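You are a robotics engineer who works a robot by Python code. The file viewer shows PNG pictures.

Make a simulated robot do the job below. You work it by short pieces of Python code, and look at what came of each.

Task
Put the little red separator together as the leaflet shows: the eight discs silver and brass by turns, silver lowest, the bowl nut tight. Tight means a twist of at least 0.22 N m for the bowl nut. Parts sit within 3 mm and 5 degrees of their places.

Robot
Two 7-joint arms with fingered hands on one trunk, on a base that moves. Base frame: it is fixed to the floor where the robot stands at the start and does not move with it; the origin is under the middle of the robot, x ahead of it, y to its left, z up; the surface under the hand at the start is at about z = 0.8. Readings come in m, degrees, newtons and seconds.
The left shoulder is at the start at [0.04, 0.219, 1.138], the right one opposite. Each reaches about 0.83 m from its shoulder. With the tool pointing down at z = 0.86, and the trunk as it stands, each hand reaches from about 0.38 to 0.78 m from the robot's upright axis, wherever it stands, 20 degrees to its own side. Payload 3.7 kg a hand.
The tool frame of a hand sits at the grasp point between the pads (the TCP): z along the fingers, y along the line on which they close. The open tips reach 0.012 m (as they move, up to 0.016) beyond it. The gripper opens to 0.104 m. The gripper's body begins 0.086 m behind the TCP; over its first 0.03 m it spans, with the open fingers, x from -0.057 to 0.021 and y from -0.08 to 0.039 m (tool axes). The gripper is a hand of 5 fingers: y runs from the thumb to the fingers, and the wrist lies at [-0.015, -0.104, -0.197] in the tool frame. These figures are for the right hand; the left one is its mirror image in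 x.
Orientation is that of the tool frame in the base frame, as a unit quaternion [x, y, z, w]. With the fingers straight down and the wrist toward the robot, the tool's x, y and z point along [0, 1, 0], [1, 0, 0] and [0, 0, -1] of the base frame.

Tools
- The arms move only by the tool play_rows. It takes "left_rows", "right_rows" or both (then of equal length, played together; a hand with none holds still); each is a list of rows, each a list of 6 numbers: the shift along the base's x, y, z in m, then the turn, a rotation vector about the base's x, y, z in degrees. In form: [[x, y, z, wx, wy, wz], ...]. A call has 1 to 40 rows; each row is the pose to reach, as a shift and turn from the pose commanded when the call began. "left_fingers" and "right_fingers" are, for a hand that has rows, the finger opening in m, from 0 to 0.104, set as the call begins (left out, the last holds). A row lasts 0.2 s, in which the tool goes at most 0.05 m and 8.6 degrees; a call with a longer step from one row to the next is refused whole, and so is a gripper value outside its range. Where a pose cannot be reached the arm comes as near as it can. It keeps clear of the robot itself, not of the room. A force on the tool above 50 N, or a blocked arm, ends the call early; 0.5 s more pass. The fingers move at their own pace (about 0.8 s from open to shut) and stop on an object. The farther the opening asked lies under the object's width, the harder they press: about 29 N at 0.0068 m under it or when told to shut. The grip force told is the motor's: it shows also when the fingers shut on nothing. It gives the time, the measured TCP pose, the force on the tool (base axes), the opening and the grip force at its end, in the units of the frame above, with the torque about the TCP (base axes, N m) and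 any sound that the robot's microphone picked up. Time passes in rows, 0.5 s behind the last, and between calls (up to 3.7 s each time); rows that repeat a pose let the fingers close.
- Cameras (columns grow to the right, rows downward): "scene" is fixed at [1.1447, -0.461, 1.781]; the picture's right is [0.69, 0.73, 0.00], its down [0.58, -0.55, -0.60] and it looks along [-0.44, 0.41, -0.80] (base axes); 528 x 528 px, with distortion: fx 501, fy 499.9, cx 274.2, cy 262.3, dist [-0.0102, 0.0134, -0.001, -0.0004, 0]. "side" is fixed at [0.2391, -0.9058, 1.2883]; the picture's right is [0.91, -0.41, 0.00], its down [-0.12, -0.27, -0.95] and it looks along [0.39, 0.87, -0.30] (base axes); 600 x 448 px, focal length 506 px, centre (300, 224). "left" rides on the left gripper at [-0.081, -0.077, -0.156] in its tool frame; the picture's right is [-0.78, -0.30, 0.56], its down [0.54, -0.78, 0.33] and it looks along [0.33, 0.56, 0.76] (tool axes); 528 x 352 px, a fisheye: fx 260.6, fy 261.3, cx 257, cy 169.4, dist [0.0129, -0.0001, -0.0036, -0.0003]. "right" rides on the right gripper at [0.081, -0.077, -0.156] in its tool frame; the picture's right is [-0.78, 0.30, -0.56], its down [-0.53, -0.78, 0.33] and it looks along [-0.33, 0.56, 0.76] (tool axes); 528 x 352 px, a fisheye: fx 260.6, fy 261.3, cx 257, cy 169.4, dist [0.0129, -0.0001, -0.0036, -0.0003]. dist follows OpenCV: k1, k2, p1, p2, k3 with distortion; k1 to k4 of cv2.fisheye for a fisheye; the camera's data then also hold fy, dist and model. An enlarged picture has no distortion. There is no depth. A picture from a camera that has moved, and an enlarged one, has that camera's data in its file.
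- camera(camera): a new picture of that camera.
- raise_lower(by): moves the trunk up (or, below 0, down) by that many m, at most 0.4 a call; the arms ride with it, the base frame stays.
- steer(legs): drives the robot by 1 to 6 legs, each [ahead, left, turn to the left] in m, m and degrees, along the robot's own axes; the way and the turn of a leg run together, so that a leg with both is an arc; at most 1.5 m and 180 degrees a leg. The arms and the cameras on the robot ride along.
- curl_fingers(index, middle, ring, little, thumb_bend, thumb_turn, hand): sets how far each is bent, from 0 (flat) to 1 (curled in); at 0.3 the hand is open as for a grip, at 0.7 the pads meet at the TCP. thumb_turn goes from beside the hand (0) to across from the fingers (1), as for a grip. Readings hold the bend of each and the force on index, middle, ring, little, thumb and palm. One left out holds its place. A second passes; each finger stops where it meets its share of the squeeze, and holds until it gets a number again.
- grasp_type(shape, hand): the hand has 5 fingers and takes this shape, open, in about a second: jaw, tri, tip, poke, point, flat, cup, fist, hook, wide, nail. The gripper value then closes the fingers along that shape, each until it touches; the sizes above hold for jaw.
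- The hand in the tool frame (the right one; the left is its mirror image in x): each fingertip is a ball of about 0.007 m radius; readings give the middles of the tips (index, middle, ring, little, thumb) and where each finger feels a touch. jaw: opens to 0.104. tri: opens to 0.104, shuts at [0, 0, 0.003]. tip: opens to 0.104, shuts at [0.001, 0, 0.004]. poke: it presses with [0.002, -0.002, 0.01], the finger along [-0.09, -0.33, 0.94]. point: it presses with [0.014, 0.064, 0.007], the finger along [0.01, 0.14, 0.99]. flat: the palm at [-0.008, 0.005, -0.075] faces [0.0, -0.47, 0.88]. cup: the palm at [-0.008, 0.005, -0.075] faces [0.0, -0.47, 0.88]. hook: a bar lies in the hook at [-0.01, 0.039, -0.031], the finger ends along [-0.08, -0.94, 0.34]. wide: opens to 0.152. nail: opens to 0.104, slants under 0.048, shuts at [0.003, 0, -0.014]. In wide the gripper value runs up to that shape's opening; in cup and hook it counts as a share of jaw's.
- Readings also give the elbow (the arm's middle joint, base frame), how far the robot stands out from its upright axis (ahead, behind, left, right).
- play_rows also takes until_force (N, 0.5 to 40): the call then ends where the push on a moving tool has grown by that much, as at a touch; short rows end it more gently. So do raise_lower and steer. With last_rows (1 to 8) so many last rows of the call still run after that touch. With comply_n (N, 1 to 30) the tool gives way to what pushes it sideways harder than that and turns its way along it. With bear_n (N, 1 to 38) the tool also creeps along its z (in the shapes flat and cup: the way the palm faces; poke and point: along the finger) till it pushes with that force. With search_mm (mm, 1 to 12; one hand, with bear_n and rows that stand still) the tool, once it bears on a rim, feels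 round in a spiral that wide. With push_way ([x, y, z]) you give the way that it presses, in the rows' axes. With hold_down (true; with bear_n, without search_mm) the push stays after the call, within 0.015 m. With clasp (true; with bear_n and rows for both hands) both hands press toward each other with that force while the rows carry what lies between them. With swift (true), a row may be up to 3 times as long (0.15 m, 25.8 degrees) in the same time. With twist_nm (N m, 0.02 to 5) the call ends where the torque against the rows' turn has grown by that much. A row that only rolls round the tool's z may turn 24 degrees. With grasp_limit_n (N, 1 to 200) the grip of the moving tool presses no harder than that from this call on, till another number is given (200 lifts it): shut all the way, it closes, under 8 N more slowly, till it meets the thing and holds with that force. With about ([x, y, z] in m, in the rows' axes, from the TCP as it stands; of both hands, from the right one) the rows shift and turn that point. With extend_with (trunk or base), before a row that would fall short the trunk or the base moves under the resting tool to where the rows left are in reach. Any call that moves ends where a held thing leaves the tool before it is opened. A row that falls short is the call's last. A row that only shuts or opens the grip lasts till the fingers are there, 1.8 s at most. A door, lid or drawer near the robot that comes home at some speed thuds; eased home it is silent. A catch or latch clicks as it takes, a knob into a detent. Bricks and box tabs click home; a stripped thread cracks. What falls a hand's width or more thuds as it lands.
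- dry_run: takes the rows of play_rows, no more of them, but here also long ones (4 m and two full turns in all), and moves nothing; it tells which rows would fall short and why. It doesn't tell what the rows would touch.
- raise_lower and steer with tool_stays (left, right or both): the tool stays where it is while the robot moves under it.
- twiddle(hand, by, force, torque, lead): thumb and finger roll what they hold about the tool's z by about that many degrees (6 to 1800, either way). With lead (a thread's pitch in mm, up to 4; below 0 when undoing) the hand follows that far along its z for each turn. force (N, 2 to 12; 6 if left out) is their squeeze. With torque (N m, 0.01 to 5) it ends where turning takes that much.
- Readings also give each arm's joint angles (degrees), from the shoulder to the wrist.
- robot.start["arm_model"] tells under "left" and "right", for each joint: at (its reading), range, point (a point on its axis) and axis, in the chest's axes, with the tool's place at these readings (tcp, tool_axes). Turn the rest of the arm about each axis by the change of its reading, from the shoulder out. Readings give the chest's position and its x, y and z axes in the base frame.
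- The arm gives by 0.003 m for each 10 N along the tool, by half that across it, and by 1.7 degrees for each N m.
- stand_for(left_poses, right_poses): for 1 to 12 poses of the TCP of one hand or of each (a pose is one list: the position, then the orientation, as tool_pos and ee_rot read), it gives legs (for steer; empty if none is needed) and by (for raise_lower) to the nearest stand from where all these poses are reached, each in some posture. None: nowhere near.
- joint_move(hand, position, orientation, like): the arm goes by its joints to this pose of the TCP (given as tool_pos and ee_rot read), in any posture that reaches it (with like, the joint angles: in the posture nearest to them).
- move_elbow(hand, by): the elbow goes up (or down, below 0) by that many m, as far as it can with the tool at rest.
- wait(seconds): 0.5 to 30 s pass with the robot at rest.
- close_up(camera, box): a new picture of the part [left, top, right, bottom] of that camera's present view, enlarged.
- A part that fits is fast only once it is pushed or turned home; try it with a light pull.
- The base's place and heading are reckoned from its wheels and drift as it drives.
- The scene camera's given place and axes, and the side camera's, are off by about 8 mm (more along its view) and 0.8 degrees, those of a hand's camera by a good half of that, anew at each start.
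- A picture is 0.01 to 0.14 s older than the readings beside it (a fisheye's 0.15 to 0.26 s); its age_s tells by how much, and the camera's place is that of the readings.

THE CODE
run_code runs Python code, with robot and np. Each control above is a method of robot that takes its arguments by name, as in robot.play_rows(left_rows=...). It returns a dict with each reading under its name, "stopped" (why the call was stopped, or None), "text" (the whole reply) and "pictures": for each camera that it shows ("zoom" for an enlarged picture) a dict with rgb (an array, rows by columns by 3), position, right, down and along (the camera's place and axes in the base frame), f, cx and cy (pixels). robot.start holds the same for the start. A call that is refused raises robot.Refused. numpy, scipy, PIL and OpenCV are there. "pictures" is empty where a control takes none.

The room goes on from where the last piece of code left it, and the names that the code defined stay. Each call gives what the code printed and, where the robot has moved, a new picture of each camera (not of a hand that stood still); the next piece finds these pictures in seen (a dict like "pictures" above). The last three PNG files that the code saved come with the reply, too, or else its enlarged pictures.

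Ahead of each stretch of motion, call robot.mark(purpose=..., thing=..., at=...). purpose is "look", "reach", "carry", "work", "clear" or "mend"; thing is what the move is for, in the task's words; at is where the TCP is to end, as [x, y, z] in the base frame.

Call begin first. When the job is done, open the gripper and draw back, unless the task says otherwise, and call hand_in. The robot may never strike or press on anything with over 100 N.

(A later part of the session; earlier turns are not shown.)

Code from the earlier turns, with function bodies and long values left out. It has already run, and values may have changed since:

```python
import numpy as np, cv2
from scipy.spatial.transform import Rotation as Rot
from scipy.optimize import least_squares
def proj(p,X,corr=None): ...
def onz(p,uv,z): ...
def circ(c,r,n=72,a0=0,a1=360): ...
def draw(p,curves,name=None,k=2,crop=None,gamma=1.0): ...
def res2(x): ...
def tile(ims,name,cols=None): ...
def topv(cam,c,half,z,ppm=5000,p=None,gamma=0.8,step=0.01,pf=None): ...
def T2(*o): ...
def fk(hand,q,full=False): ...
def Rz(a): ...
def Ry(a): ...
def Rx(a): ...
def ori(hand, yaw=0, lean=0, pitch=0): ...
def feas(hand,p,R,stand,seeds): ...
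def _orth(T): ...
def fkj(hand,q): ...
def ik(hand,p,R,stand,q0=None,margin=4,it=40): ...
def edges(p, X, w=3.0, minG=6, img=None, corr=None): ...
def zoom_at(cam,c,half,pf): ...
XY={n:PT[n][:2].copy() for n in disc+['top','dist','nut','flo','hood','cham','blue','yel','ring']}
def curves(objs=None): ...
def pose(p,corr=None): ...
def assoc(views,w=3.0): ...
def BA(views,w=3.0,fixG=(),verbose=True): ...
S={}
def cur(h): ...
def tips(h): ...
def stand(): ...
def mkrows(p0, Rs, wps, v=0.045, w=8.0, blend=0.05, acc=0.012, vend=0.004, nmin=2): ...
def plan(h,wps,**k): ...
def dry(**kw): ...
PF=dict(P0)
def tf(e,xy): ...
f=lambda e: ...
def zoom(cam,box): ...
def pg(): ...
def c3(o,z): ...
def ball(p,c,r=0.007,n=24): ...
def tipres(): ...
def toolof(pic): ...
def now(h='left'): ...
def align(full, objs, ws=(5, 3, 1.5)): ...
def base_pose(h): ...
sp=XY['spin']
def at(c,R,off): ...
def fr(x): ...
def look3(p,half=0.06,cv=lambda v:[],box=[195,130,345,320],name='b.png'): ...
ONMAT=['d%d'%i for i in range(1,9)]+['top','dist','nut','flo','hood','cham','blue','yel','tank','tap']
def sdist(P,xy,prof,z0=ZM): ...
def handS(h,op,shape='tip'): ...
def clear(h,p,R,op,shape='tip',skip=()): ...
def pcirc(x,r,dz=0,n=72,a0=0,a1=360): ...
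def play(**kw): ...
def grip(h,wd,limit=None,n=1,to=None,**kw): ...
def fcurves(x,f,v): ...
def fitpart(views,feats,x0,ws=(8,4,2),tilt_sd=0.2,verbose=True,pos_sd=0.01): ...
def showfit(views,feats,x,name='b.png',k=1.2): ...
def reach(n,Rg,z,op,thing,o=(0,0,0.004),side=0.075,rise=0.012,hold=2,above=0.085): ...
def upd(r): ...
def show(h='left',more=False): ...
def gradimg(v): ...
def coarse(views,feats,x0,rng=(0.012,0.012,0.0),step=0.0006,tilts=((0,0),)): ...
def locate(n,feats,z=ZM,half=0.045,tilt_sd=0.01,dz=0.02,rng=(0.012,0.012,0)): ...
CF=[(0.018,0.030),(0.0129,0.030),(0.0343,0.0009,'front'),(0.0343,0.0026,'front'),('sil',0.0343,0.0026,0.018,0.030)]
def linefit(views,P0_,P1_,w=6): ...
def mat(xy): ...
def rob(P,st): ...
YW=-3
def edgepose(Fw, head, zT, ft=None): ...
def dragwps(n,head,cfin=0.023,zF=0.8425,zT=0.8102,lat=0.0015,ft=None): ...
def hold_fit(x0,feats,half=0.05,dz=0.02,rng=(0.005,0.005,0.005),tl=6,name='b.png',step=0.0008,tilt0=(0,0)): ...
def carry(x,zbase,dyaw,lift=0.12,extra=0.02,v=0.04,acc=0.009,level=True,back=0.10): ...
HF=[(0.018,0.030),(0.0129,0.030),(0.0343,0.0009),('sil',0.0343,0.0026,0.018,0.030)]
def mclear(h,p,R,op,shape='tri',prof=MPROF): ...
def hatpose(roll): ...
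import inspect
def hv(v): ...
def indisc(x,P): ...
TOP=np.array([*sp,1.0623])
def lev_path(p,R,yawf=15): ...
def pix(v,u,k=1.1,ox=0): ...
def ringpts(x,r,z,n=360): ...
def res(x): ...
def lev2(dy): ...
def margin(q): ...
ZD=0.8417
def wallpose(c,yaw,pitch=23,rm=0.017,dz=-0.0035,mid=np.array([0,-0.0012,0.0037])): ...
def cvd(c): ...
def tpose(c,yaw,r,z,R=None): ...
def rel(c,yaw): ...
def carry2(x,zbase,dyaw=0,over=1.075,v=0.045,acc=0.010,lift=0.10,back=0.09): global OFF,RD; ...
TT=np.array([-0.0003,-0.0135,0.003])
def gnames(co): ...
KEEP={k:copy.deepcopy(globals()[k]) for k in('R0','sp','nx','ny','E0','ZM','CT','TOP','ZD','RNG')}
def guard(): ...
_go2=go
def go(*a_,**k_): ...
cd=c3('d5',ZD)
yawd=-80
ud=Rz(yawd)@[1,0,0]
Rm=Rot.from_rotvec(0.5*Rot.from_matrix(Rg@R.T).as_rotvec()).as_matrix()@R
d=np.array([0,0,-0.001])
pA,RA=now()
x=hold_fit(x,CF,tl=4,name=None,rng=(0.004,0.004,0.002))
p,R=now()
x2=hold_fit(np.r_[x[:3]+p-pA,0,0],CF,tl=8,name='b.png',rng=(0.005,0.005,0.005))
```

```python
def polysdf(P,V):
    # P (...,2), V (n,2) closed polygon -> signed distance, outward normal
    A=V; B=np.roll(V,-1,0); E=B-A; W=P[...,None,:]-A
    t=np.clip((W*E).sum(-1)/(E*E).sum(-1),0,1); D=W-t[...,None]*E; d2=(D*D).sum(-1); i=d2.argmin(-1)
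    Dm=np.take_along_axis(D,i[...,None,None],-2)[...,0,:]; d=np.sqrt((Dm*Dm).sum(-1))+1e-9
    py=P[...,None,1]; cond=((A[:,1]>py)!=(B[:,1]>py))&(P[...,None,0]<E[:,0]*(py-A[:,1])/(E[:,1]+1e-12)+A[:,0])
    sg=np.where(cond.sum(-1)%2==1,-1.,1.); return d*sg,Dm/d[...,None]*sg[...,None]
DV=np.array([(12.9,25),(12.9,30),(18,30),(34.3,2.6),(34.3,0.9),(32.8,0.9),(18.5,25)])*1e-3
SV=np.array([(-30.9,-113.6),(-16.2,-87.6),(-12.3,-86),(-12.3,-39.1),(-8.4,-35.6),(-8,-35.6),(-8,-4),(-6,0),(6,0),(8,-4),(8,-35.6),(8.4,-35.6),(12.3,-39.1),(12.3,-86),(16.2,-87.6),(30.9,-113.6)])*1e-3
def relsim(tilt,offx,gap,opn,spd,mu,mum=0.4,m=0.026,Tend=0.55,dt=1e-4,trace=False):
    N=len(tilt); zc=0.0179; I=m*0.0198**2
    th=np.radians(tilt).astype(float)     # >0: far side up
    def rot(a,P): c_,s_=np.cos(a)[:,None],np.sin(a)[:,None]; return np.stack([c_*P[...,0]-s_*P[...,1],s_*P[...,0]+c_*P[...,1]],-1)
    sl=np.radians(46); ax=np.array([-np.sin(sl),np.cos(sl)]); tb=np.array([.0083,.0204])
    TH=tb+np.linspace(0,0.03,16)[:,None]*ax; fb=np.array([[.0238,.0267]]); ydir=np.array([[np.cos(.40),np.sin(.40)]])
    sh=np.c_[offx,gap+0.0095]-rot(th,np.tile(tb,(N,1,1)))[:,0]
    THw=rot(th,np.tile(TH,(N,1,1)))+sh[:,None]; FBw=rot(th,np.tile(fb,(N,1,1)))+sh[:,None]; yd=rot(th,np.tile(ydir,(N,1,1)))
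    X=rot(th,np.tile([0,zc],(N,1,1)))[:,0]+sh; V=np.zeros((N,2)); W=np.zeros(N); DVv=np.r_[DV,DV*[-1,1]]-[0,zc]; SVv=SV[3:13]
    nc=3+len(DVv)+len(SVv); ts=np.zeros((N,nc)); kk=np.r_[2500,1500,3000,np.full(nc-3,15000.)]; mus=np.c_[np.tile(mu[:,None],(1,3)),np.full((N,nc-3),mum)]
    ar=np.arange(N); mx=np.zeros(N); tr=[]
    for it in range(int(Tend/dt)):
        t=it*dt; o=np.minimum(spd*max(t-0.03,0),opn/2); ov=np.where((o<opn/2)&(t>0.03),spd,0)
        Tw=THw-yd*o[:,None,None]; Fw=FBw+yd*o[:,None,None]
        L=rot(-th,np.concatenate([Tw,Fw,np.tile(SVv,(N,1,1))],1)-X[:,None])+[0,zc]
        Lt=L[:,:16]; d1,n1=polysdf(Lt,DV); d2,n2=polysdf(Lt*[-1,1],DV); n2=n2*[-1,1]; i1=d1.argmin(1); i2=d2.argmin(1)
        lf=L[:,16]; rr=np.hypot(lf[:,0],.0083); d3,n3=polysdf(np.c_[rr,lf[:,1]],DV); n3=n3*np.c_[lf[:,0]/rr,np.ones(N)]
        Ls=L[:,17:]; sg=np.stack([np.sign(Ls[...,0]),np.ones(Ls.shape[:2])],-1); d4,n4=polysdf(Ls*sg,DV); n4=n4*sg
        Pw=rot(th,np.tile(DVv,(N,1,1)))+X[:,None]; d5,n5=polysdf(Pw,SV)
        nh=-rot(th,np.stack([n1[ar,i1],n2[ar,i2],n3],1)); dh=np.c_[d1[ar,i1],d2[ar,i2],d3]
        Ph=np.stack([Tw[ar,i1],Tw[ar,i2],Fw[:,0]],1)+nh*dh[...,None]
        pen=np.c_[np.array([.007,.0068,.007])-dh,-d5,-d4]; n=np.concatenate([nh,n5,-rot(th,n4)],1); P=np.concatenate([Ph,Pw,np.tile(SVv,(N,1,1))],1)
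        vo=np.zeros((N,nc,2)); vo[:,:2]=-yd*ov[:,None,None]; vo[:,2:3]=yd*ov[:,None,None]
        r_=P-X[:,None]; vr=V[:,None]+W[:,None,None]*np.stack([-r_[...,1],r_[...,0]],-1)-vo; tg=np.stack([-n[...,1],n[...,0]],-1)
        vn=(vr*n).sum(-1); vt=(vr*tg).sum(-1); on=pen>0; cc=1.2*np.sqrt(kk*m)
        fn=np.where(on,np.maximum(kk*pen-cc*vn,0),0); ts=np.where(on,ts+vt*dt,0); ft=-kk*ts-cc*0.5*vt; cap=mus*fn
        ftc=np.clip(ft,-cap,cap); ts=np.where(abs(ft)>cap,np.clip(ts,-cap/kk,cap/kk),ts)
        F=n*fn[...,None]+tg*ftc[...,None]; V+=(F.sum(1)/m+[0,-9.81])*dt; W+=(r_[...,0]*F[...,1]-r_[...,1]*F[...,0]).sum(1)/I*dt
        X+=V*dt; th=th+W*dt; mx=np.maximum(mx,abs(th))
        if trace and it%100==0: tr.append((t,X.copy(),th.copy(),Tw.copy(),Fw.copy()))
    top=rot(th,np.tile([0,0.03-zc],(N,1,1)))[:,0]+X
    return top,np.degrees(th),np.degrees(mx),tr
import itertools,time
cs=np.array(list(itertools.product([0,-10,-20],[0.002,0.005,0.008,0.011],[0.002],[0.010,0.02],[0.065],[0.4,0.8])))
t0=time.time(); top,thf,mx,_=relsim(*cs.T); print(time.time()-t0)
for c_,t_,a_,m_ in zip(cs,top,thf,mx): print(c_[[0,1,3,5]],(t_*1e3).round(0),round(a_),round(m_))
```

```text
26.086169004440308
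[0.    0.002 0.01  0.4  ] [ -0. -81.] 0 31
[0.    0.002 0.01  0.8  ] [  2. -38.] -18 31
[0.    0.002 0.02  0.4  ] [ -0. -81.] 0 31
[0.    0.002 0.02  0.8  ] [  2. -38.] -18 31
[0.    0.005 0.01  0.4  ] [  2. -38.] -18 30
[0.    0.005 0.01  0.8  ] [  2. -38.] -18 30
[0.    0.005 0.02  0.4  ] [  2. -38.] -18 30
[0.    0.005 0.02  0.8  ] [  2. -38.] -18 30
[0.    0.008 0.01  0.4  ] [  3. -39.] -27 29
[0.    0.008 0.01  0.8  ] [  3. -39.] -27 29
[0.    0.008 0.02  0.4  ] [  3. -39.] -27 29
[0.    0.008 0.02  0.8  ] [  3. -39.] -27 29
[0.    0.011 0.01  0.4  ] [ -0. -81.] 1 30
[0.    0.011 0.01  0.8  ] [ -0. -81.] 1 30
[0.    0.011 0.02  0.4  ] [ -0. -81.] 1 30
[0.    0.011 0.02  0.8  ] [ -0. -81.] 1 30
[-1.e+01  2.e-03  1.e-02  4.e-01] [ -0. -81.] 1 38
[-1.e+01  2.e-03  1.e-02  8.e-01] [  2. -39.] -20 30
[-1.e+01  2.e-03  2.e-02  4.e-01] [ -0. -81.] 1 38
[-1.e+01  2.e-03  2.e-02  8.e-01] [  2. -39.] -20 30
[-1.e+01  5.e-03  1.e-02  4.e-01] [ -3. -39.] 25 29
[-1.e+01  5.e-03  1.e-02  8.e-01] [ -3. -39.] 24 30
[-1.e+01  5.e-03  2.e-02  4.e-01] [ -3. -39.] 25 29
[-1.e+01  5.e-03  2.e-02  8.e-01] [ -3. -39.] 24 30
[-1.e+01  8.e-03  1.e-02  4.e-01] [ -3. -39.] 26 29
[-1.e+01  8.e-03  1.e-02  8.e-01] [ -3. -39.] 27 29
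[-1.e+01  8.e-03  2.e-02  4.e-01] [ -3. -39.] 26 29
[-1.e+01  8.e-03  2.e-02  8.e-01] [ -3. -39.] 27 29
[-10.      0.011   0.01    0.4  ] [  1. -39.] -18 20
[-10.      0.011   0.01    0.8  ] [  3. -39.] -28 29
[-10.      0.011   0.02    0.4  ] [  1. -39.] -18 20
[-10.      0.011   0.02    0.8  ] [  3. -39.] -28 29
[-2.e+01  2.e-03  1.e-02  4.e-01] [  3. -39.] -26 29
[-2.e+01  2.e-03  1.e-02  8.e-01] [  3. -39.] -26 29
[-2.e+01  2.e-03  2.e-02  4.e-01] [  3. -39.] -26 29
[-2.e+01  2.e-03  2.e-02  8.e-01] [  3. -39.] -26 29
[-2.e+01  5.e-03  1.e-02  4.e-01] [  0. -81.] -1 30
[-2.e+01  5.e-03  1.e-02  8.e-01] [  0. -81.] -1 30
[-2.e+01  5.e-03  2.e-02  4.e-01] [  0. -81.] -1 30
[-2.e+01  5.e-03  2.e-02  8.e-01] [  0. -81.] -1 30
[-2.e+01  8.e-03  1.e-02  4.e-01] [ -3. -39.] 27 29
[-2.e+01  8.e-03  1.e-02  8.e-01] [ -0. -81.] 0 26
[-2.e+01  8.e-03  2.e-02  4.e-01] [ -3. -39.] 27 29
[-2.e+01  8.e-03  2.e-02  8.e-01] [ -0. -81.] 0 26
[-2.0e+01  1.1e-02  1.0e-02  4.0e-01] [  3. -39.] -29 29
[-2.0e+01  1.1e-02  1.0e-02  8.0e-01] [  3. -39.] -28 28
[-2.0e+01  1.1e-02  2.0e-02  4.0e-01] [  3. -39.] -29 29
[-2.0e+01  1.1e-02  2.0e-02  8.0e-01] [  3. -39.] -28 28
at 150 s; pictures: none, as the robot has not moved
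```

```python
rg=np.random.default_rng(0); TL=[5,-5,-12,-18,-24,-30,-36]; OX=[0.001,0.004,0.007,0.010]; K_=8
cs=np.array([(t_+rg.normal()*1.5,o_+rg.normal()*0.001,rg.uniform(0.001,0.004),0.012,rg.uniform(0.045,0.08),rg.uniform(0.35,0.9)) for t_ in TL for o_ in OX for k_ in range(K_)])
t0=time.time(); top,thf,mx,_=relsim(*cs.T,Tend=0.45,dt=1.25e-4); print(time.time()-t0)
st_=np.where(top[:,1]<-0.05,'.',np.where((top[:,1]<-0.02)&(abs(top[:,0])<0.008),'j','H')).reshape(len(TL),len(OX),K_)
for i,t_ in enumerate(TL): print(t_,[''.join(s_)+' %d'%m_ for s_,m_ in zip(st_[i],abs(thf).reshape(len(TL),len(OX),K_)[i].mean(1))])
```

```text
63.704442739486694
5 ['......HH 12', '....j.j. 7', '.......j 4', 'j...j... 6']
-5 ['HHjHHH.H 37', '.jjjjjjj 19', 'jjjjjjjj 24', 'jjjjjjjj 17']
-12 ['jjjHHHHj 33', 'jjjjjjj. 22', 'jj.jj..j 15', '..jjj..j 10']
-18 ['HHjHHjjj 35', '.j..jjj. 11', 'jjjjjjjj 26', 'jj.jjj.j 21']
-24 ['HHjHHHHH 44', 'j.jj...j 12', 'jjj.jjjj 24', '.jjjjjj. 19']
-30 ['jHjHjHHj 36', '.....j.. 3', 'jjjj.jj. 20', '.j.jjjjj 19']
-36 ['jHjjHjHj 28', '.j.....j 5', 'j..jj.jj 12', 'j..H.j.. 13']
at 150 s; pictures: none, as the robot has not moved
```

```python
def carry3(x,yaw,zbase=1.0555,tilt=4,over=1.076,v=0.045,acc=0.011,lift=0.10,back=0.09):
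    global OFF,RD
    p,R=now(); OFF=R.T@(np.array(x[:3])-p); Q=Rot.from_rotvec([x[3],x[4],0]).as_matrix(); RD=R.T@Q
    R1=Q.T@R; dyaw=yaw-np.degrees(np.arctan2(R1[1,1],R1[0,1])); u_=Rz(yaw)@[1,0,0]
    Qt=Rot.from_rotvec(np.cross(u_,[0,0,1])*np.radians(tilt)).as_matrix(); Rt=Qt@Rz(dyaw)@R1
    tg=at(np.r_[sp,zbase]+u_*0.02*np.radians(tilt),Rt,OFF); d=(p-tg)[:2]; d=d/np.linalg.norm(d); e=over-zbase
    robot.mark(purpose='carry',thing='disc onto the spindle',at=tg.tolist())
    r=go('left',[(p+[0,0,lift]-np.r_[d*0.015,0],Rz(dyaw*0.3)@R,0.08),(tg+[*(d*back),e+0.004],Rt,0.07),(tg+[0,0,e],Rt,0.010),(tg,Rt)],check=True,v=v,acc=acc)
    p,R=now(); Qn=R@RD; rv=np.cross([0,0,1],Qn[:,2]); return np.r_[p+R@OFF,rv[:2]]
xp=carry3(x2,-75)
x=hold_fit(xp,CF,tl=3,name='b.png',rng=(0.004,0.004,0.004),tilt0=np.degrees(xp[3:5])); print(xp,indisc(x,tips('left')[[0,1,4]])); print('thumb vs spindle top',rel(TOP,-75)[2])
```

```text
go n=18 err [ 1.4 -3.2 -1.2] [ 0.1 -0.5 -0.1] | t 155.9 stop None left pos [ 0.6693 -0.213   1.0829] F [0.1, 0.0, 0.2] Fmean None M [0.02, 0.0, -0.02] w 0.0001 g 6.0 ff [3.4, 3.3, 0.0, 0.0, 7.1, 0.0] q [58, 18, -38, 86, -117, 58, 167] touch [[-0.0058, 0.0005, 0.0049], [0.0063, 0.0024, 0.0039], None, None, [-0.0003, -0.0046, 0.0018]]
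fit [ 668.4 -195.2 1055.3] tilt [-3.3 -1.2] med 0.49 n 331 | to spindle [ 2.2 -0.8]
[ 0.66830362 -0.19894972  1.0543447  -0.06546206 -0.02704917] [[  28.9 -102.1   25.1]
 [  27.9  -66.    25.8]
 [  12.   -88.5   19.5]]
thumb vs spindle top [11.7, -1.0, 13.1]
at 156 s; pictures: scene, left, side, b.png
```

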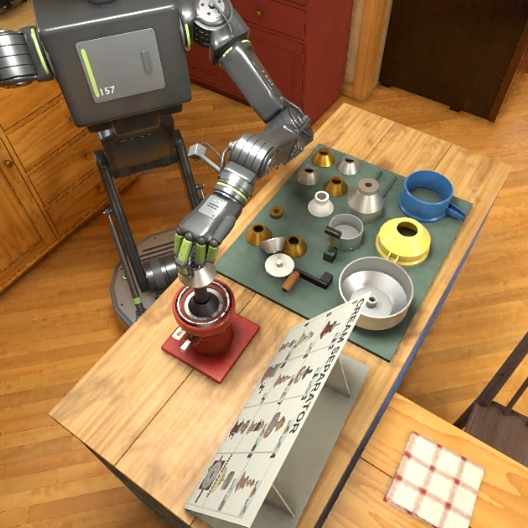

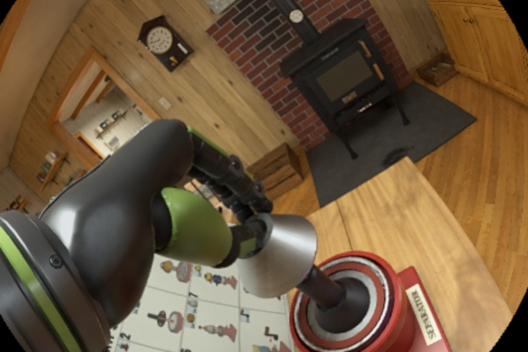

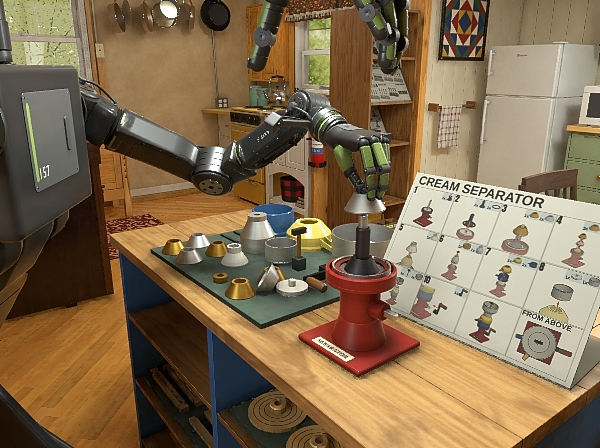

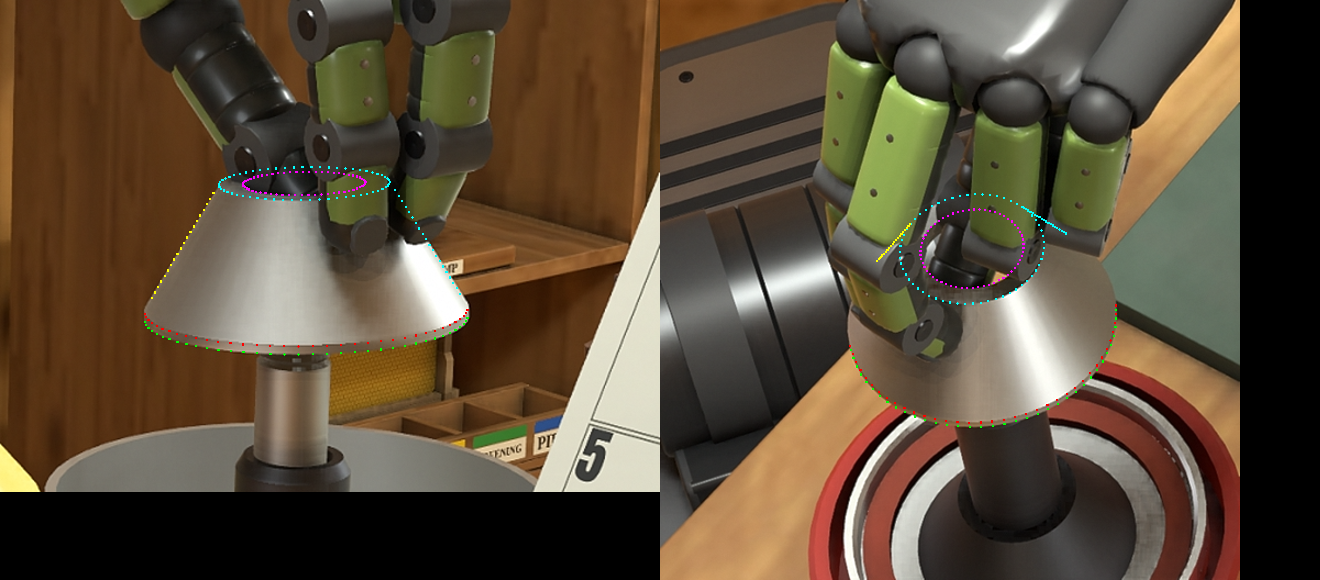

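```python
robot.mark(purpose='clear',thing='silver disc',at=cur('left')[0].tolist())
r=grip('left',0.016,limit=200)
a=zoom_at('side',np.array([*sp,1.01]),0.075,PF['side']); b=zoom_at('scene',np.array([*sp,1.0]),0.075,PF['scene']); c=zoom('left',[240,200,400,352])
tile([draw(v,[],k=1.05) for v in(a,b,c)],'a.png')
```

```text
t 157.2 stop None left pos [ 0.6699 -0.2096  1.0854] F [0.2, 0.5, -1.0] Fmean [0.0, -0.06, -0.19] M [0.0, 0.01, -0.01] w 0.0148 g 0.0 ff [0.0, 0.1, 0.0, 0.1, 0.0, 0.1] q [58, 18, -38, 86, -116, 58, 167] 
  tips [-0.0084, 0.0152, 0.0042] [0.0082, 0.0153, 0.0044] [-0.0005, -0.0164, 0.0029]
at 157 s; pictures: scene, left, side, a.png
```

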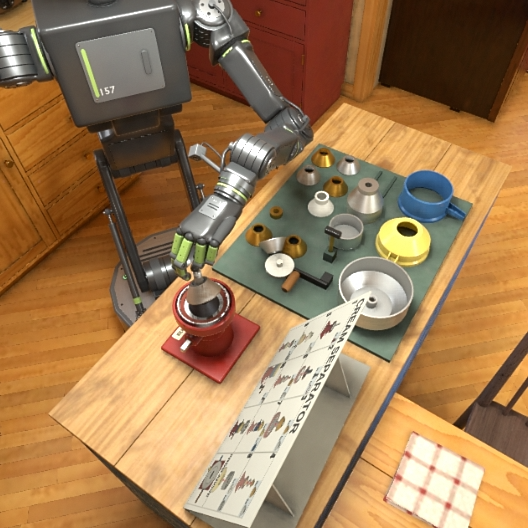

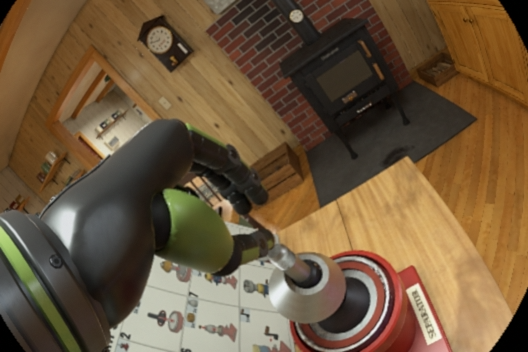

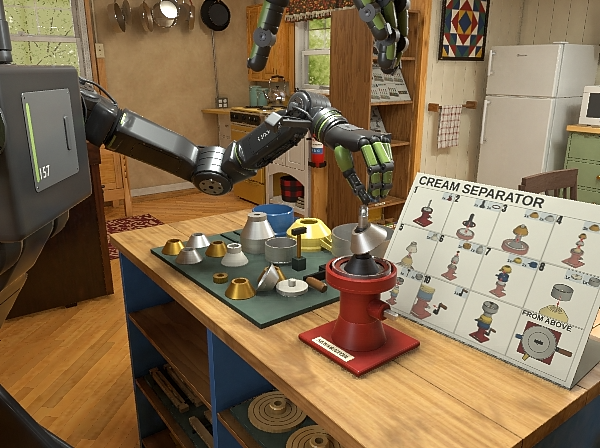

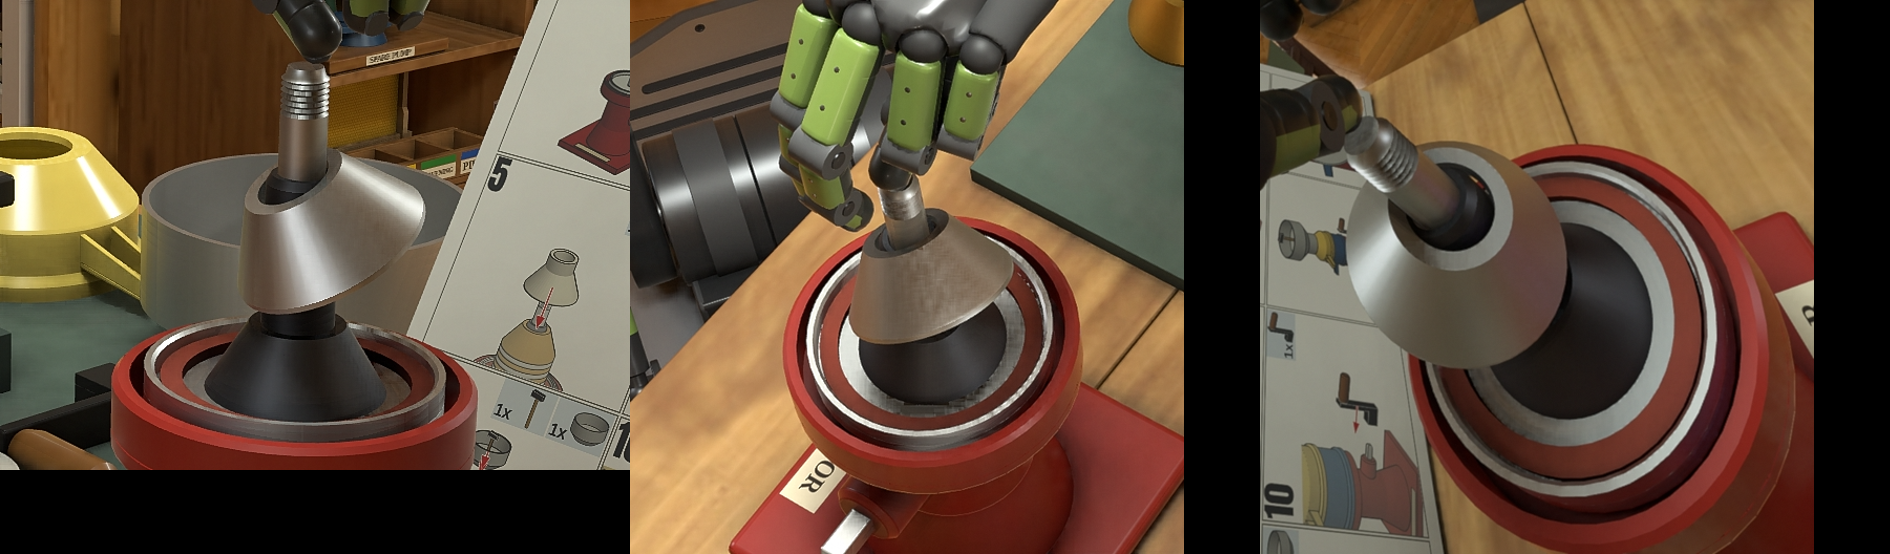

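```python
def fitcock(ztop=1.024,name='b.png'):
    vs=[zoom_at('side',np.array([*sp,ztop-0.012]),0.055,PF['side']),zoom_at('scene',np.array([*sp,ztop-0.012]),0.055,PF['scene'])]
    best=None
    for hd in range(0,360,30):
        for tl in(15,30):
            u_=Rz(hd)@[1,0,0]; rv=np.cross(u_,[0,0,1])*np.radians(tl); Q=Rot.from_rotvec(rv).as_matrix()
            x0=np.r_[np.array([*sp,ztop])-u_*0.002-Q@[0,0,0.03],rv[:2]]; sc=0
            for v in vs:
                if '_g' not in v:
                    g=cv2.GaussianBlur(v['rgb'].astype(np.float32),(0,0),3); v['_g']=np.minimum(np.sqrt((cv2.Sobel(g,cv2.CV_32F,1,0)**2+cv2.Sobel(g,cv2.CV_32F,0,1)**2).sum(-1)),60)
                U=proj(v,np.r_[ringpts(x0,.0343,.001,60),ringpts(x0,.018,.03,40)]).round().astype(int); U=np.clip(U,0,np.array(v['_g'].shape[::-1])-1); sc+=v['_g'][U[:,1],U[:,0]].mean()
            if best is None or sc>best[0]: best=(sc,x0)
    x0=best[1]; t0=np.degrees(x0[3:5]); ts=[(t0[0]+i,t0[1]+j) for i in(-8,-4,0,4,8) for j in(-8,-4,0,4,8)]
    x=fitpart(vs,CF,coarse(vs,CF,x0[:3],(0.005,0.005,0.005),step=0.001,tilts=ts),ws=(5,3,2),tilt_sd=2)
    if name: showfit(vs,CF,x,name,1.1)
    ax=Rot.from_rotvec([x[3],x[4],0]).as_matrix()[:,2]; hd=np.degrees(np.arctan2(-ax[1],-ax[0])); print('tilt %.0f high side heading %.0f top'%(np.degrees(np.arccos(ax[2])),hd),((x[:3]+ax*0.03-[*sp,0])*1e3).round(1))
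    return x,hd
import cv2
xc,hd=fitcock()
```

```text
Traceback (most recent call last):
  File "code104", line 20, in <module>
    xc,hd=fitcock()
          ~~~~~~~^^
  File "code104", line 15, in fitcock
    x=fitpart(vs,CF,coarse(vs,CF,x0[:3],(0.005,0.005,0.005),step=0.001,tilts=ts),ws=(5,3,2),tilt_sd=2)
  File "code42", line 20, in fitpart
    i,e,N=edges(v,X,w,minG=4); rec.append((v,f,j,i,e,N))
          ~~~~~^^^^^^^^^^^^^^
numpy.exceptions.AxisError: axis 2 is out of bounds for array of dimension 2
at 157 s; pictures: 603_zoom.png, 604_zoom.png
```

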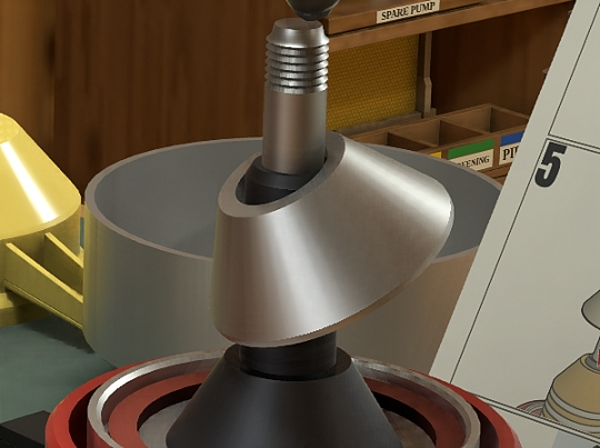

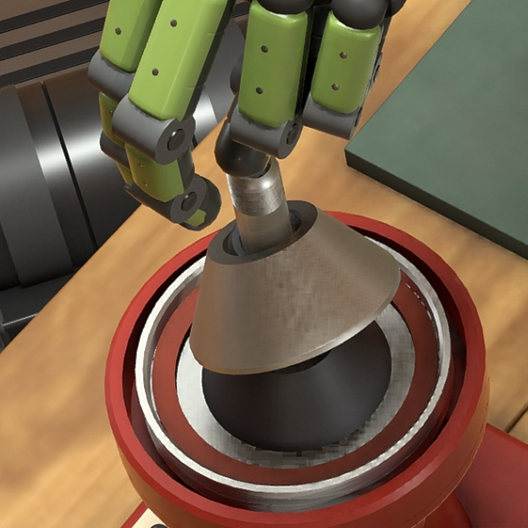

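```python
exec(inspect.getsource(fitcock).replace("'_g'","'_gm'"))
xc,hd=fitcock()
```

```text
fit [ 678.4 -196.4  997.5] tilt [ -4.4 -30.4] med 0.33 n 425 | to spindle [12.1 -1.9]
tilt 31 high side heading -8 top [-3.1000e+00  3.0000e-01  1.0233e+03]
at 157 s; pictures: b.png
```

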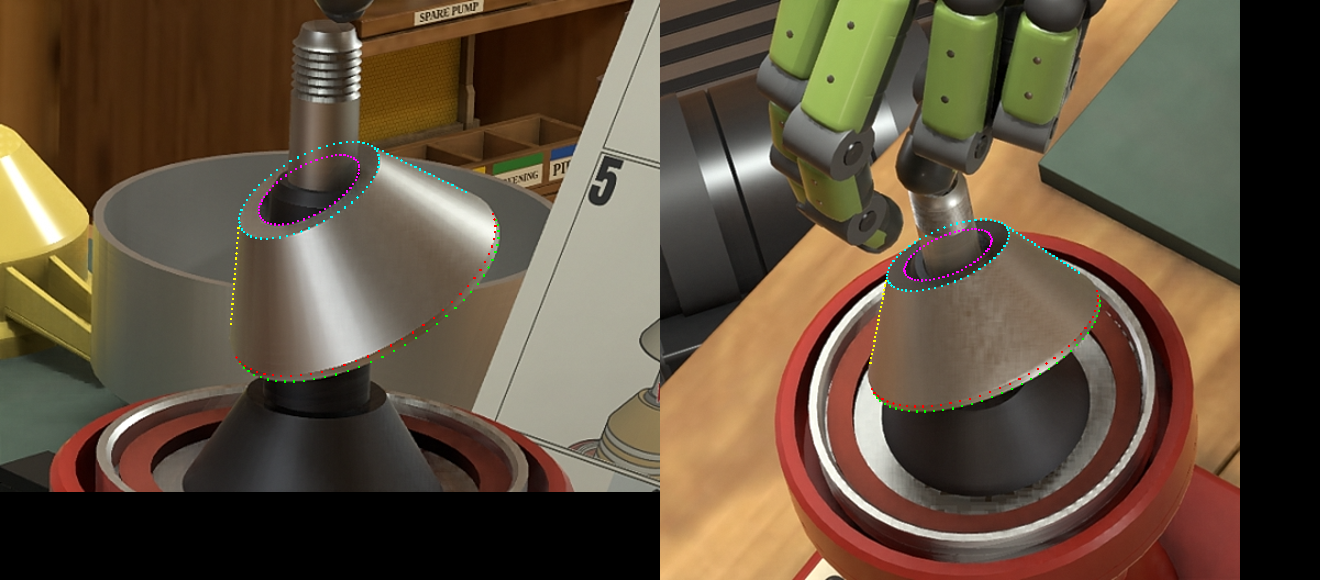

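```python
def presspath(hd,R,r=0.029,zlow=1.0205):
    T_=np.array(S['left_fingertips'][4]); u_=Rz(hd)@[1,0,0]; b_=np.r_[sp,0]+u_*r
    return [(b_-u_*0.003+[0,0,1.076]-R@T_,R,0.012),(b_+[0,0,1.042]-R@T_,R,0.005),(b_+[0,0,zlow]-R@T_,R)]
p,R=now(); w=presspath(hd,R); print([mclear('left',q_[0],R,0.016) for q_ in w])
robot.mark(purpose='work',thing='press the silver disc down the tube',at=w[-1][0].tolist())
go('left',w[:2],v=0.025,acc=0.012,vend=0.008,check=True)
print(rel(TOP,hd)[2])
go('left',w[2:],v=0.012,acc=0.006,until_force=4)
print(rel(TOP,hd)[2])
a=zoom_at('side',np.array([*sp,1.0]),0.075,PF['side']); b=zoom_at('scene',np.array([*sp,0.99]),0.075,PF['scene']); c=zoom('left',[240,180,400,340])
tile([draw(v,[],k=1.05) for v in(a,b,c)],'a.png')
```

```text
[15, 10, 7]
go n=5 err [1.6 0.1 0.6] [-0.   0.1 -0.1] | t 158.7 stop None left pos [ 0.7004 -0.211   1.0529] F [-0.1, -0.7, -0.1] Fmean None M [-0.01, -0.01, -0.01] w 0.0148 g 0.1 ff [0.0, 0.1, 0.0, 0.0, 0.0, 0.0] q [57, 17, -37, 78, -113, 55, 158] 
[30.6, 0.4, -19.7]
go n=4 err [-0.6  0.3  0.8] [-0.   0.2 -0.1] | t 160.1 stop None left pos [ 0.6982 -0.2109  1.0316] F [-0.2, -0.5, -0.3] Fmean None M [-0.04, -0.03, -0.04] w 0.0148 g 0.2 ff [0.0, 0.1, 0.1, 0.0, 0.0, 0.1] q [55, 16, -37, 77, -113, 53, 156] 
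[28.3, 0.2, -41.0]
at 160 s; pictures: scene, left, side, a.png
```

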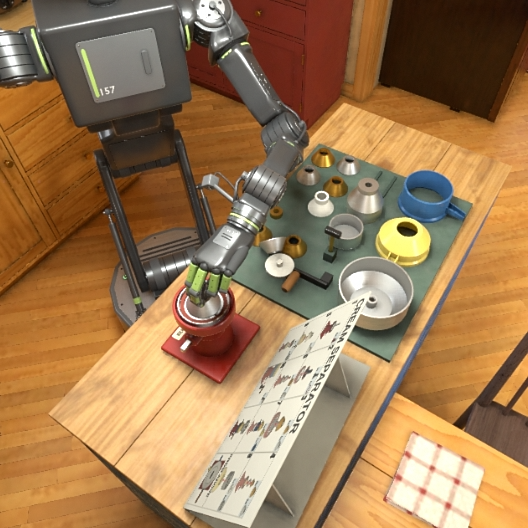

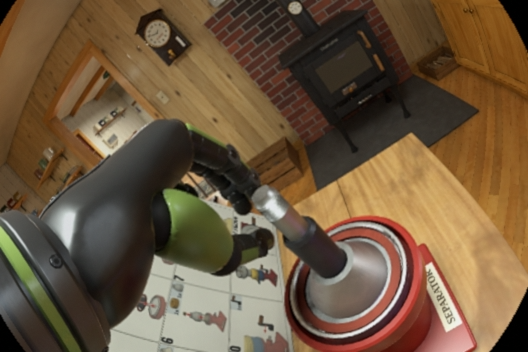

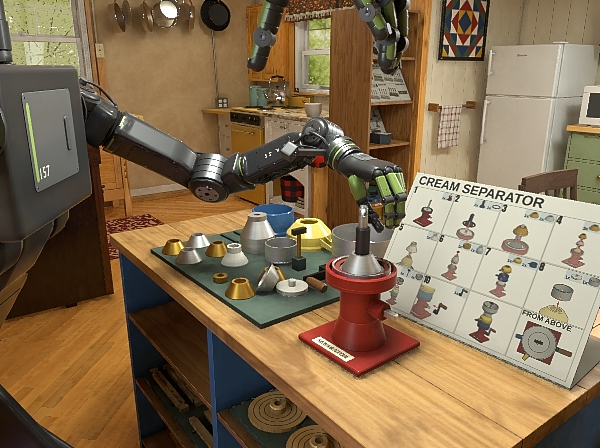

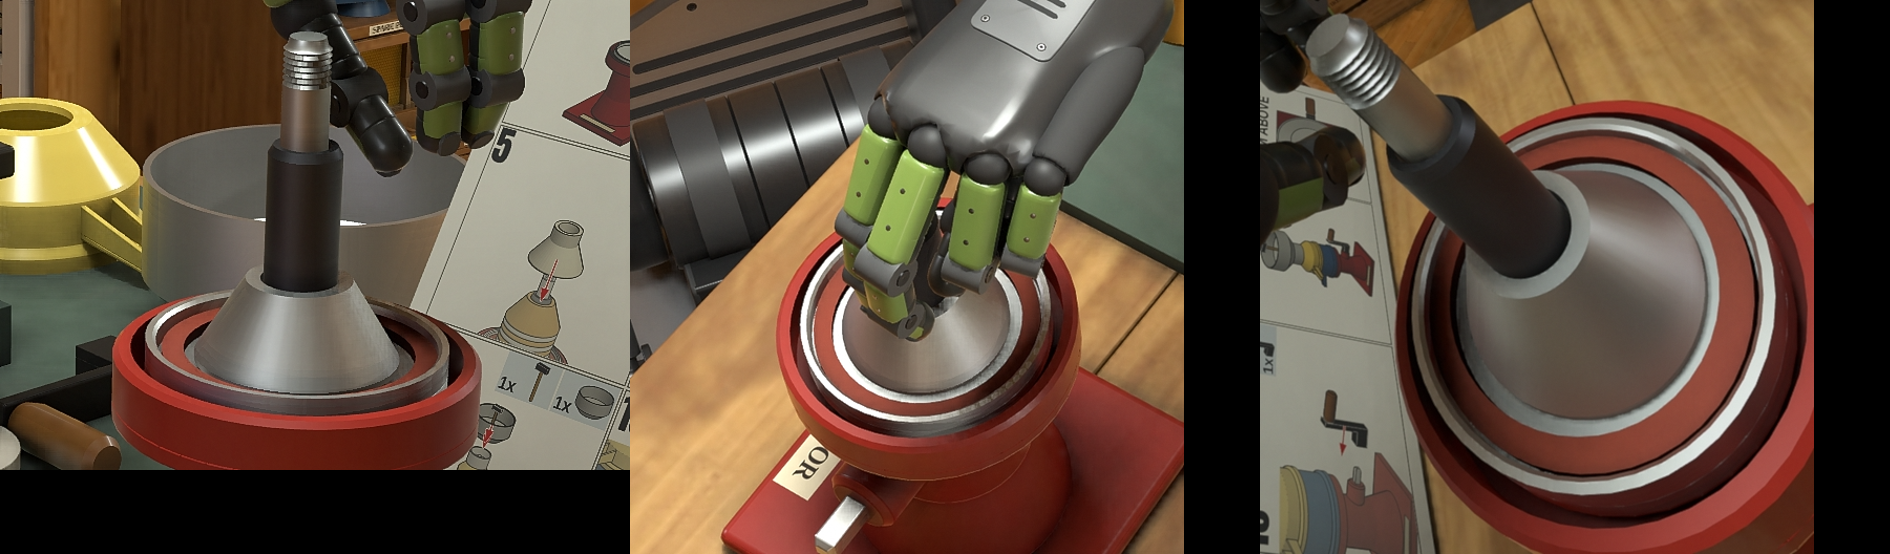

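```python
src=inspect.getsource(_go2).replace('def go(','def _go2(').replace('>0.005: EST','>0.009: EST').replace('EST[h][0]*0.75+0.25*p','EST[h][0]*0.8+0.2*p'); exec(src)
SF=[(0.018,0.03,'front'),(0.0343,0.0026,'front'),('sil',0.0343,0.0026,0.018,0.03)]
def stackfit(zb,name='b.png'):
    vs=[zoom_at(k,np.array([*sp,zb+0.02]),0.055,PF[k]) for k in('side','scene')]
    x=fitpart(vs,SF,coarse(vs,SF,np.array([*sp,zb]),(0.001,0.001,0.004)),ws=(3,2),tilt_sd=0.05)
    if name: showfit(vs,SF,x,name,1.0)
    return x
xs=stackfit(0.9497,None)
for n_ in('d6','d7'):
    x_,_=locate(n_,CF,rng=(0.008,0.008,0)); print(n_,XY[n_].round(4)); XY[n_]=x_[:2].copy()
ONMAT.remove('d5'); ONMAT.remove('d8')
vs=[zoom_at(k,np.array([0.575,0.075,0.835]),0.06,PF[k]) for k in('side','scene')]
best=None
for hd_ in range(-70,-20,5):
    ax=Rz(hd_)@[np.cos(np.radians(31)),0,-np.sin(np.radians(31))]; rv=np.cross([0,0,1],ax); rv=rv/np.linalg.norm(rv)*np.radians(121)
print(onz(vs[0],np.array([300,300.]),0.812) if False else '')
tile([draw(v,[],k=1.3) for v in vs],'a.png')
```

```text
fit [ 666.2 -195.   948.7] tilt [ 0.1 -0.1] med 0.42 n 180 | to spindle [-0.1 -0.5]
fit [523.6  74.9 811.7] tilt [ 0.1 -0. ] med 0.36 n 358 | to spindle [-142.7  269.4]
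d6 [0.5256 0.074 ]
fit [611.  112.4 811.7] tilt [ 0.4 -0. ] med 0.37 n 346 | to spindle [-55.3 306.8]
d7 [0.6109 0.1121]
at 160 s; pictures: a.png
```

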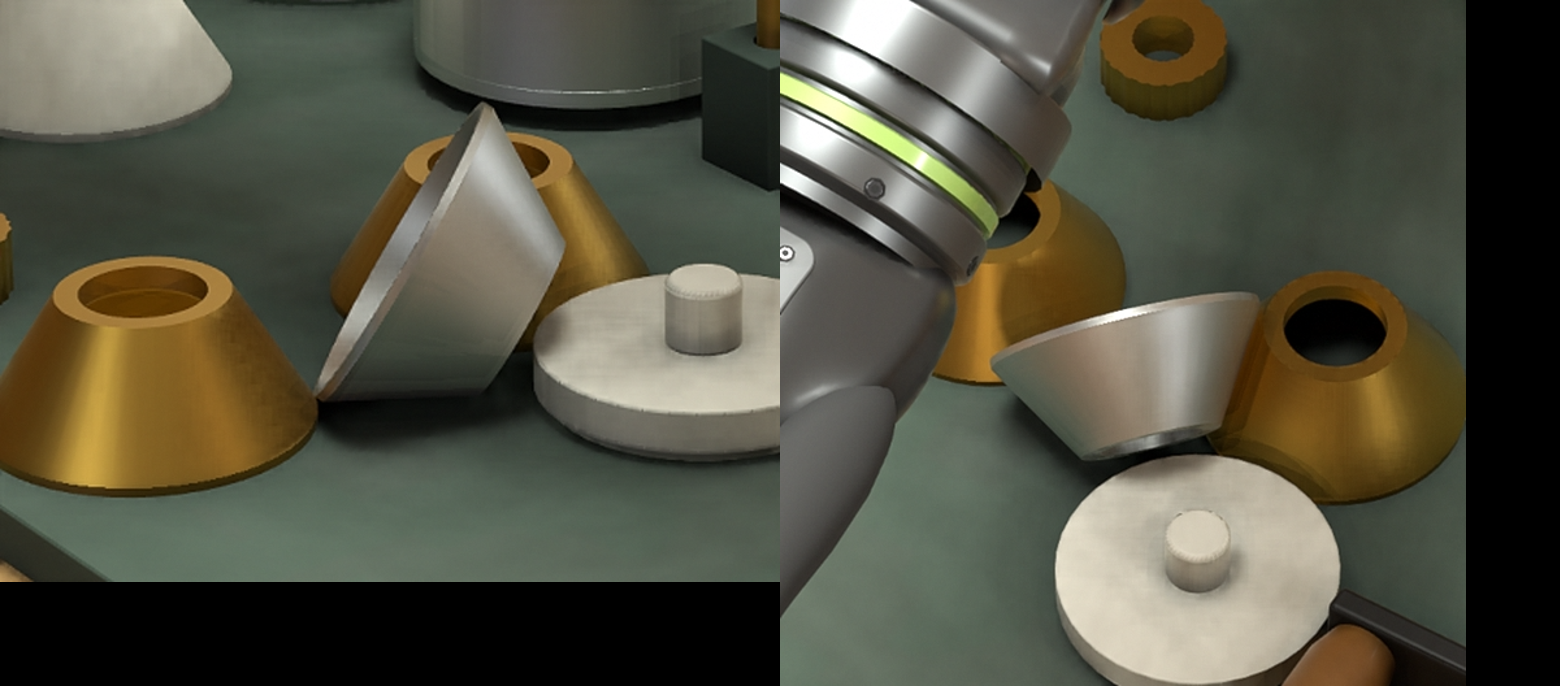

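```python
def fitpts(obs,inits):
    def rs(x):
        o=[]
        for v,P,r_,z_ in obs:
            U=proj(v,ringpts(x,r_,z_,1440)); o+=[np.linalg.norm(U-np.array(q),axis=1).min() for q in P]
        return np.array(o)
    ss=[least_squares(rs,i_,x_scale=[.001]*3+[.03]*2,diff_step=1e-4) for i_ in inits]; s=min(ss,key=lambda s:s.cost); print('pts rms',np.sqrt((s.fun**2).mean()).round(1)); return s.x
k_=1.3; A_=lambda L:[np.array(u_)/k_ for u_ in L]; B_=lambda L:[(np.array(u_)-[780,0])/k_ for u_ in L]
obs=[(vs[0],A_([(485,103),(455,170),(400,270),(350,345),(316,395),(425,185),(370,275)]),.0343,.001),(vs[0],A_([(565,243),(530,320),(488,388)]),.018,.03),
     (vs[1],B_([(992,360),(1060,325),(1150,301),(1255,295)]),.0343,.001),(vs[1],B_([(1082,458),(1140,437),(1220,428),(1150,453)]),.018,.03)]
def lying(c_,hd_):
    ax=Rz(hd_)@[np.cos(np.radians(31)),0,-np.sin(np.radians(31))]; rv=np.cross([0,0,1],ax); return np.r_[c_,(rv/np.linalg.norm(rv)*np.radians(121))[:2]]
x8=fitpts(obs,[lying([0.575,0.07,0.841],h_) for h_ in(-50,-35,-20)])
x8=fitpart(vs,HF,x8,ws=(3,2),tilt_sd=5); showfit(vs,HF,x8,'b.png',1.0)
ax8=Rot.from_rotvec([x8[3],x8[4],0]).as_matrix()[:,2]; print(ax8,np.degrees(np.arctan2(ax8[1],ax8[0])))
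def d8clear(p,R,op,shape='tri'):
    o=handS('left',op,shape); P=o[:,:3]@R.T+p; Q=np.r_[ringpts(x8,.0343,.001,60),ringpts(x8,.026,.015,40),ringpts(x8,.018,.03,30)]
    return round((np.linalg.norm(P[:,None]-Q,axis=2).min(1)-o[:,3]).min()*1e3)
for yw in(-90,-75,-60):
    p_,R_=tpose(c3('d6',ZD),yw,0.0068,-0.0095); print(yw,d8clear(p_,R_,0.01),clear('left',p_,R_,0.01,'tri',skip=('d6',)))
```

```text
pts rms 1.0
fit [576.1  72.2 844. ] tilt [ 55.8 106.7] med 0.3 n 346 | to spindle [-90.2 266.7]
[ 0.76441674 -0.39971581 -0.50585997] -27.605203183776148
-90 15 [('mat', 13), ('flo', 51), ('nut', 57)]
-75 9 [('mat', 13), ('flo', 45), ('d7', 53)]
-60 7 [('mat', 13), ('flo', 40), ('d7', 51)]
at 160 s; pictures: b.png
```

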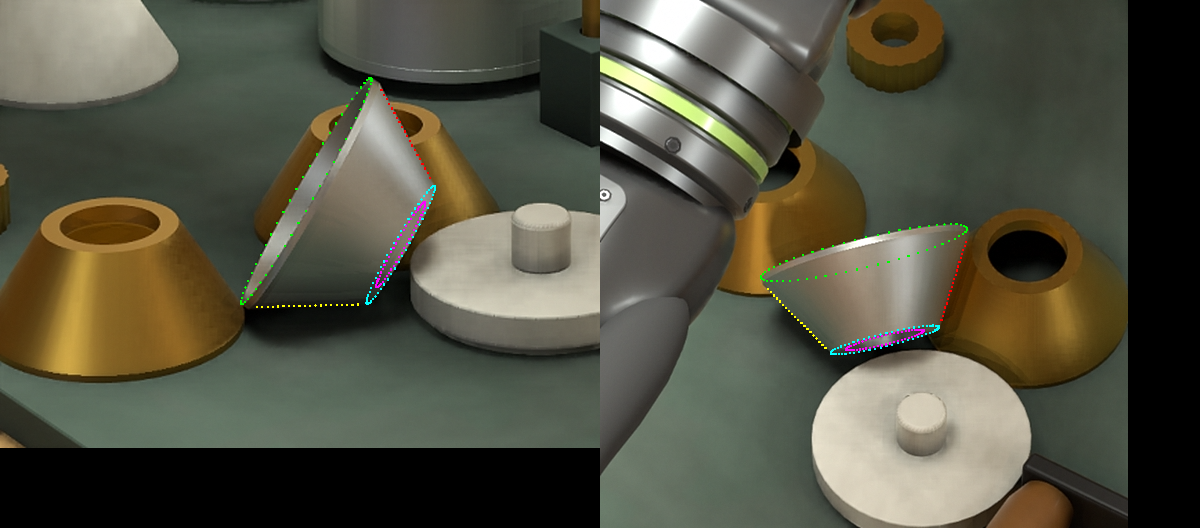

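```python
def todisc(n,yaw,thing,pitch=21,pre=None):
    global CD,YW
    CD=c3(n,ZD); YW=yaw; p,R=now(); Rg=ori('left',yaw,0,pitch)
    tg=tpose(CD,yaw,0.0068,-0.0095,Rg)[0]; hov=tpose(CD,yaw,-0.0045,0.014,Rg)[0]
    robot.mark(purpose='reach',thing=thing,at=tg.tolist())
    d=(p-hov)[:2]; d=d/np.linalg.norm(d)
    w=(pre if pre is not None else [(p+[*(-d*0.03),0.012],R,0.03)])+[(hov+[*(d*0.05),0.115],Rg,0.08),(hov+[0,0,0.03],Rg,0.02),(hov,Rg)]
    go('left',w,fingers=0.010,check=True,acc=0.013,vend=0.003,grasp_limit_n=200); print(rel(CD,YW))
    return Rg
def indisc_go(Rg):
    go('left',[(*tpose(CD,YW,0.0003,0.0,Rg),0.004),tpose(CD,YW,0.0068,-0.0088,Rg)],v=0.012,acc=0.006,vend=0.003,until_force=2.5); r_=rel(CD,YW); print(r_)
    return r_[2]
def pinch(t_,zt=-10.6):
    d=np.array([0,0,np.clip(zt-t_[2],-3.5,0)*1e-3])
    play(left_rows=[[*map(float,d),0,0,0]]*3,left_fingers=0.0,grasp_limit_n=6); p,R=now(); show('left')
    x=hold_fit(np.r_[CD-[0,0,0.03],0,0],CF,tl=3,name='b.png',rng=(0.006,0.006,0.001)); print(indisc(x,tips('left')[[0,1,4]]))
    return x
p,R=now()
Rg=todisc('d6',-82,'brass disc',pre=[(p+[0.004,0.045,0.03],R,0.03)])
t_=indisc_go(Rg)
if t_[2]<-6 and abs(t_[1])<3: x=pinch(t_)
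```

```text
go n=14 err [ 0.5 -0.7 -0.8] [-0.1 -0.1 -0.2] | t 163.7 stop None left pos [0.5253 0.0673 0.8626] F [-0.5, 0.0, -0.8] Fmean None M [0.02, -0.02, 0.02] w 0.0091 g 0.0 ff [0.1, 0.0, 0.0, 0.0, 0.1, 0.0] q [-5, 57, -15, 116, -88, 41, 130] 
[[20.5, -8.4, 20.8], [20.6, 8.2, 22.1], [-3.1, 0.5, 13.2]]
go n=5 err [-0.7  0.   2.5] [ 0.1 -0.3 -0.2] | t 165.2 stop None left pos [0.5257 0.0569 0.8431] F [0.3, 0.1, -0.7] Fmean None M [-0.04, 0.02, 0.0] w 0.0091 g 0.0 ff [0.1, 0.0, 0.1, 0.0, 0.2, 0.0] q [-4, 54, -18, 114, -91, 41, 128] 
[[30.9, -9.5, 1.3], [31.0, 7.1, 2.5], [7.3, -0.5, -6.2]]
t 166.3 stop None left pos [0.527  0.0572 0.8387] F [0.0, -1.0, 0.7] Fmean [0.15, -0.42, 1.51] M [-0.03, -0.02, -0.04] w 0.0029 g 6.2 ff [3.4, 2.7, 0.1, 0.1, 5.9, 0.0] q [-4, 53, -19, 113, -90, 41, 128] touch [[-0.0077, 0.0029, 0.0045], [0.007, 0.0034, 0.0053], None, None, [0.0011, -0.0031, 0.0018]]
fit [525.2  72.4 811.8] tilt [-0.1 -0.1] med 0.47 n 307 | to spindle [-141.1  266.8]
[[  25.9 -101.3   26.6]
 [  25.4  -61.4   26.6]
 [   8.   -86.6   21.1]]
at 166 s; pictures: scene, left, side, b.png
```

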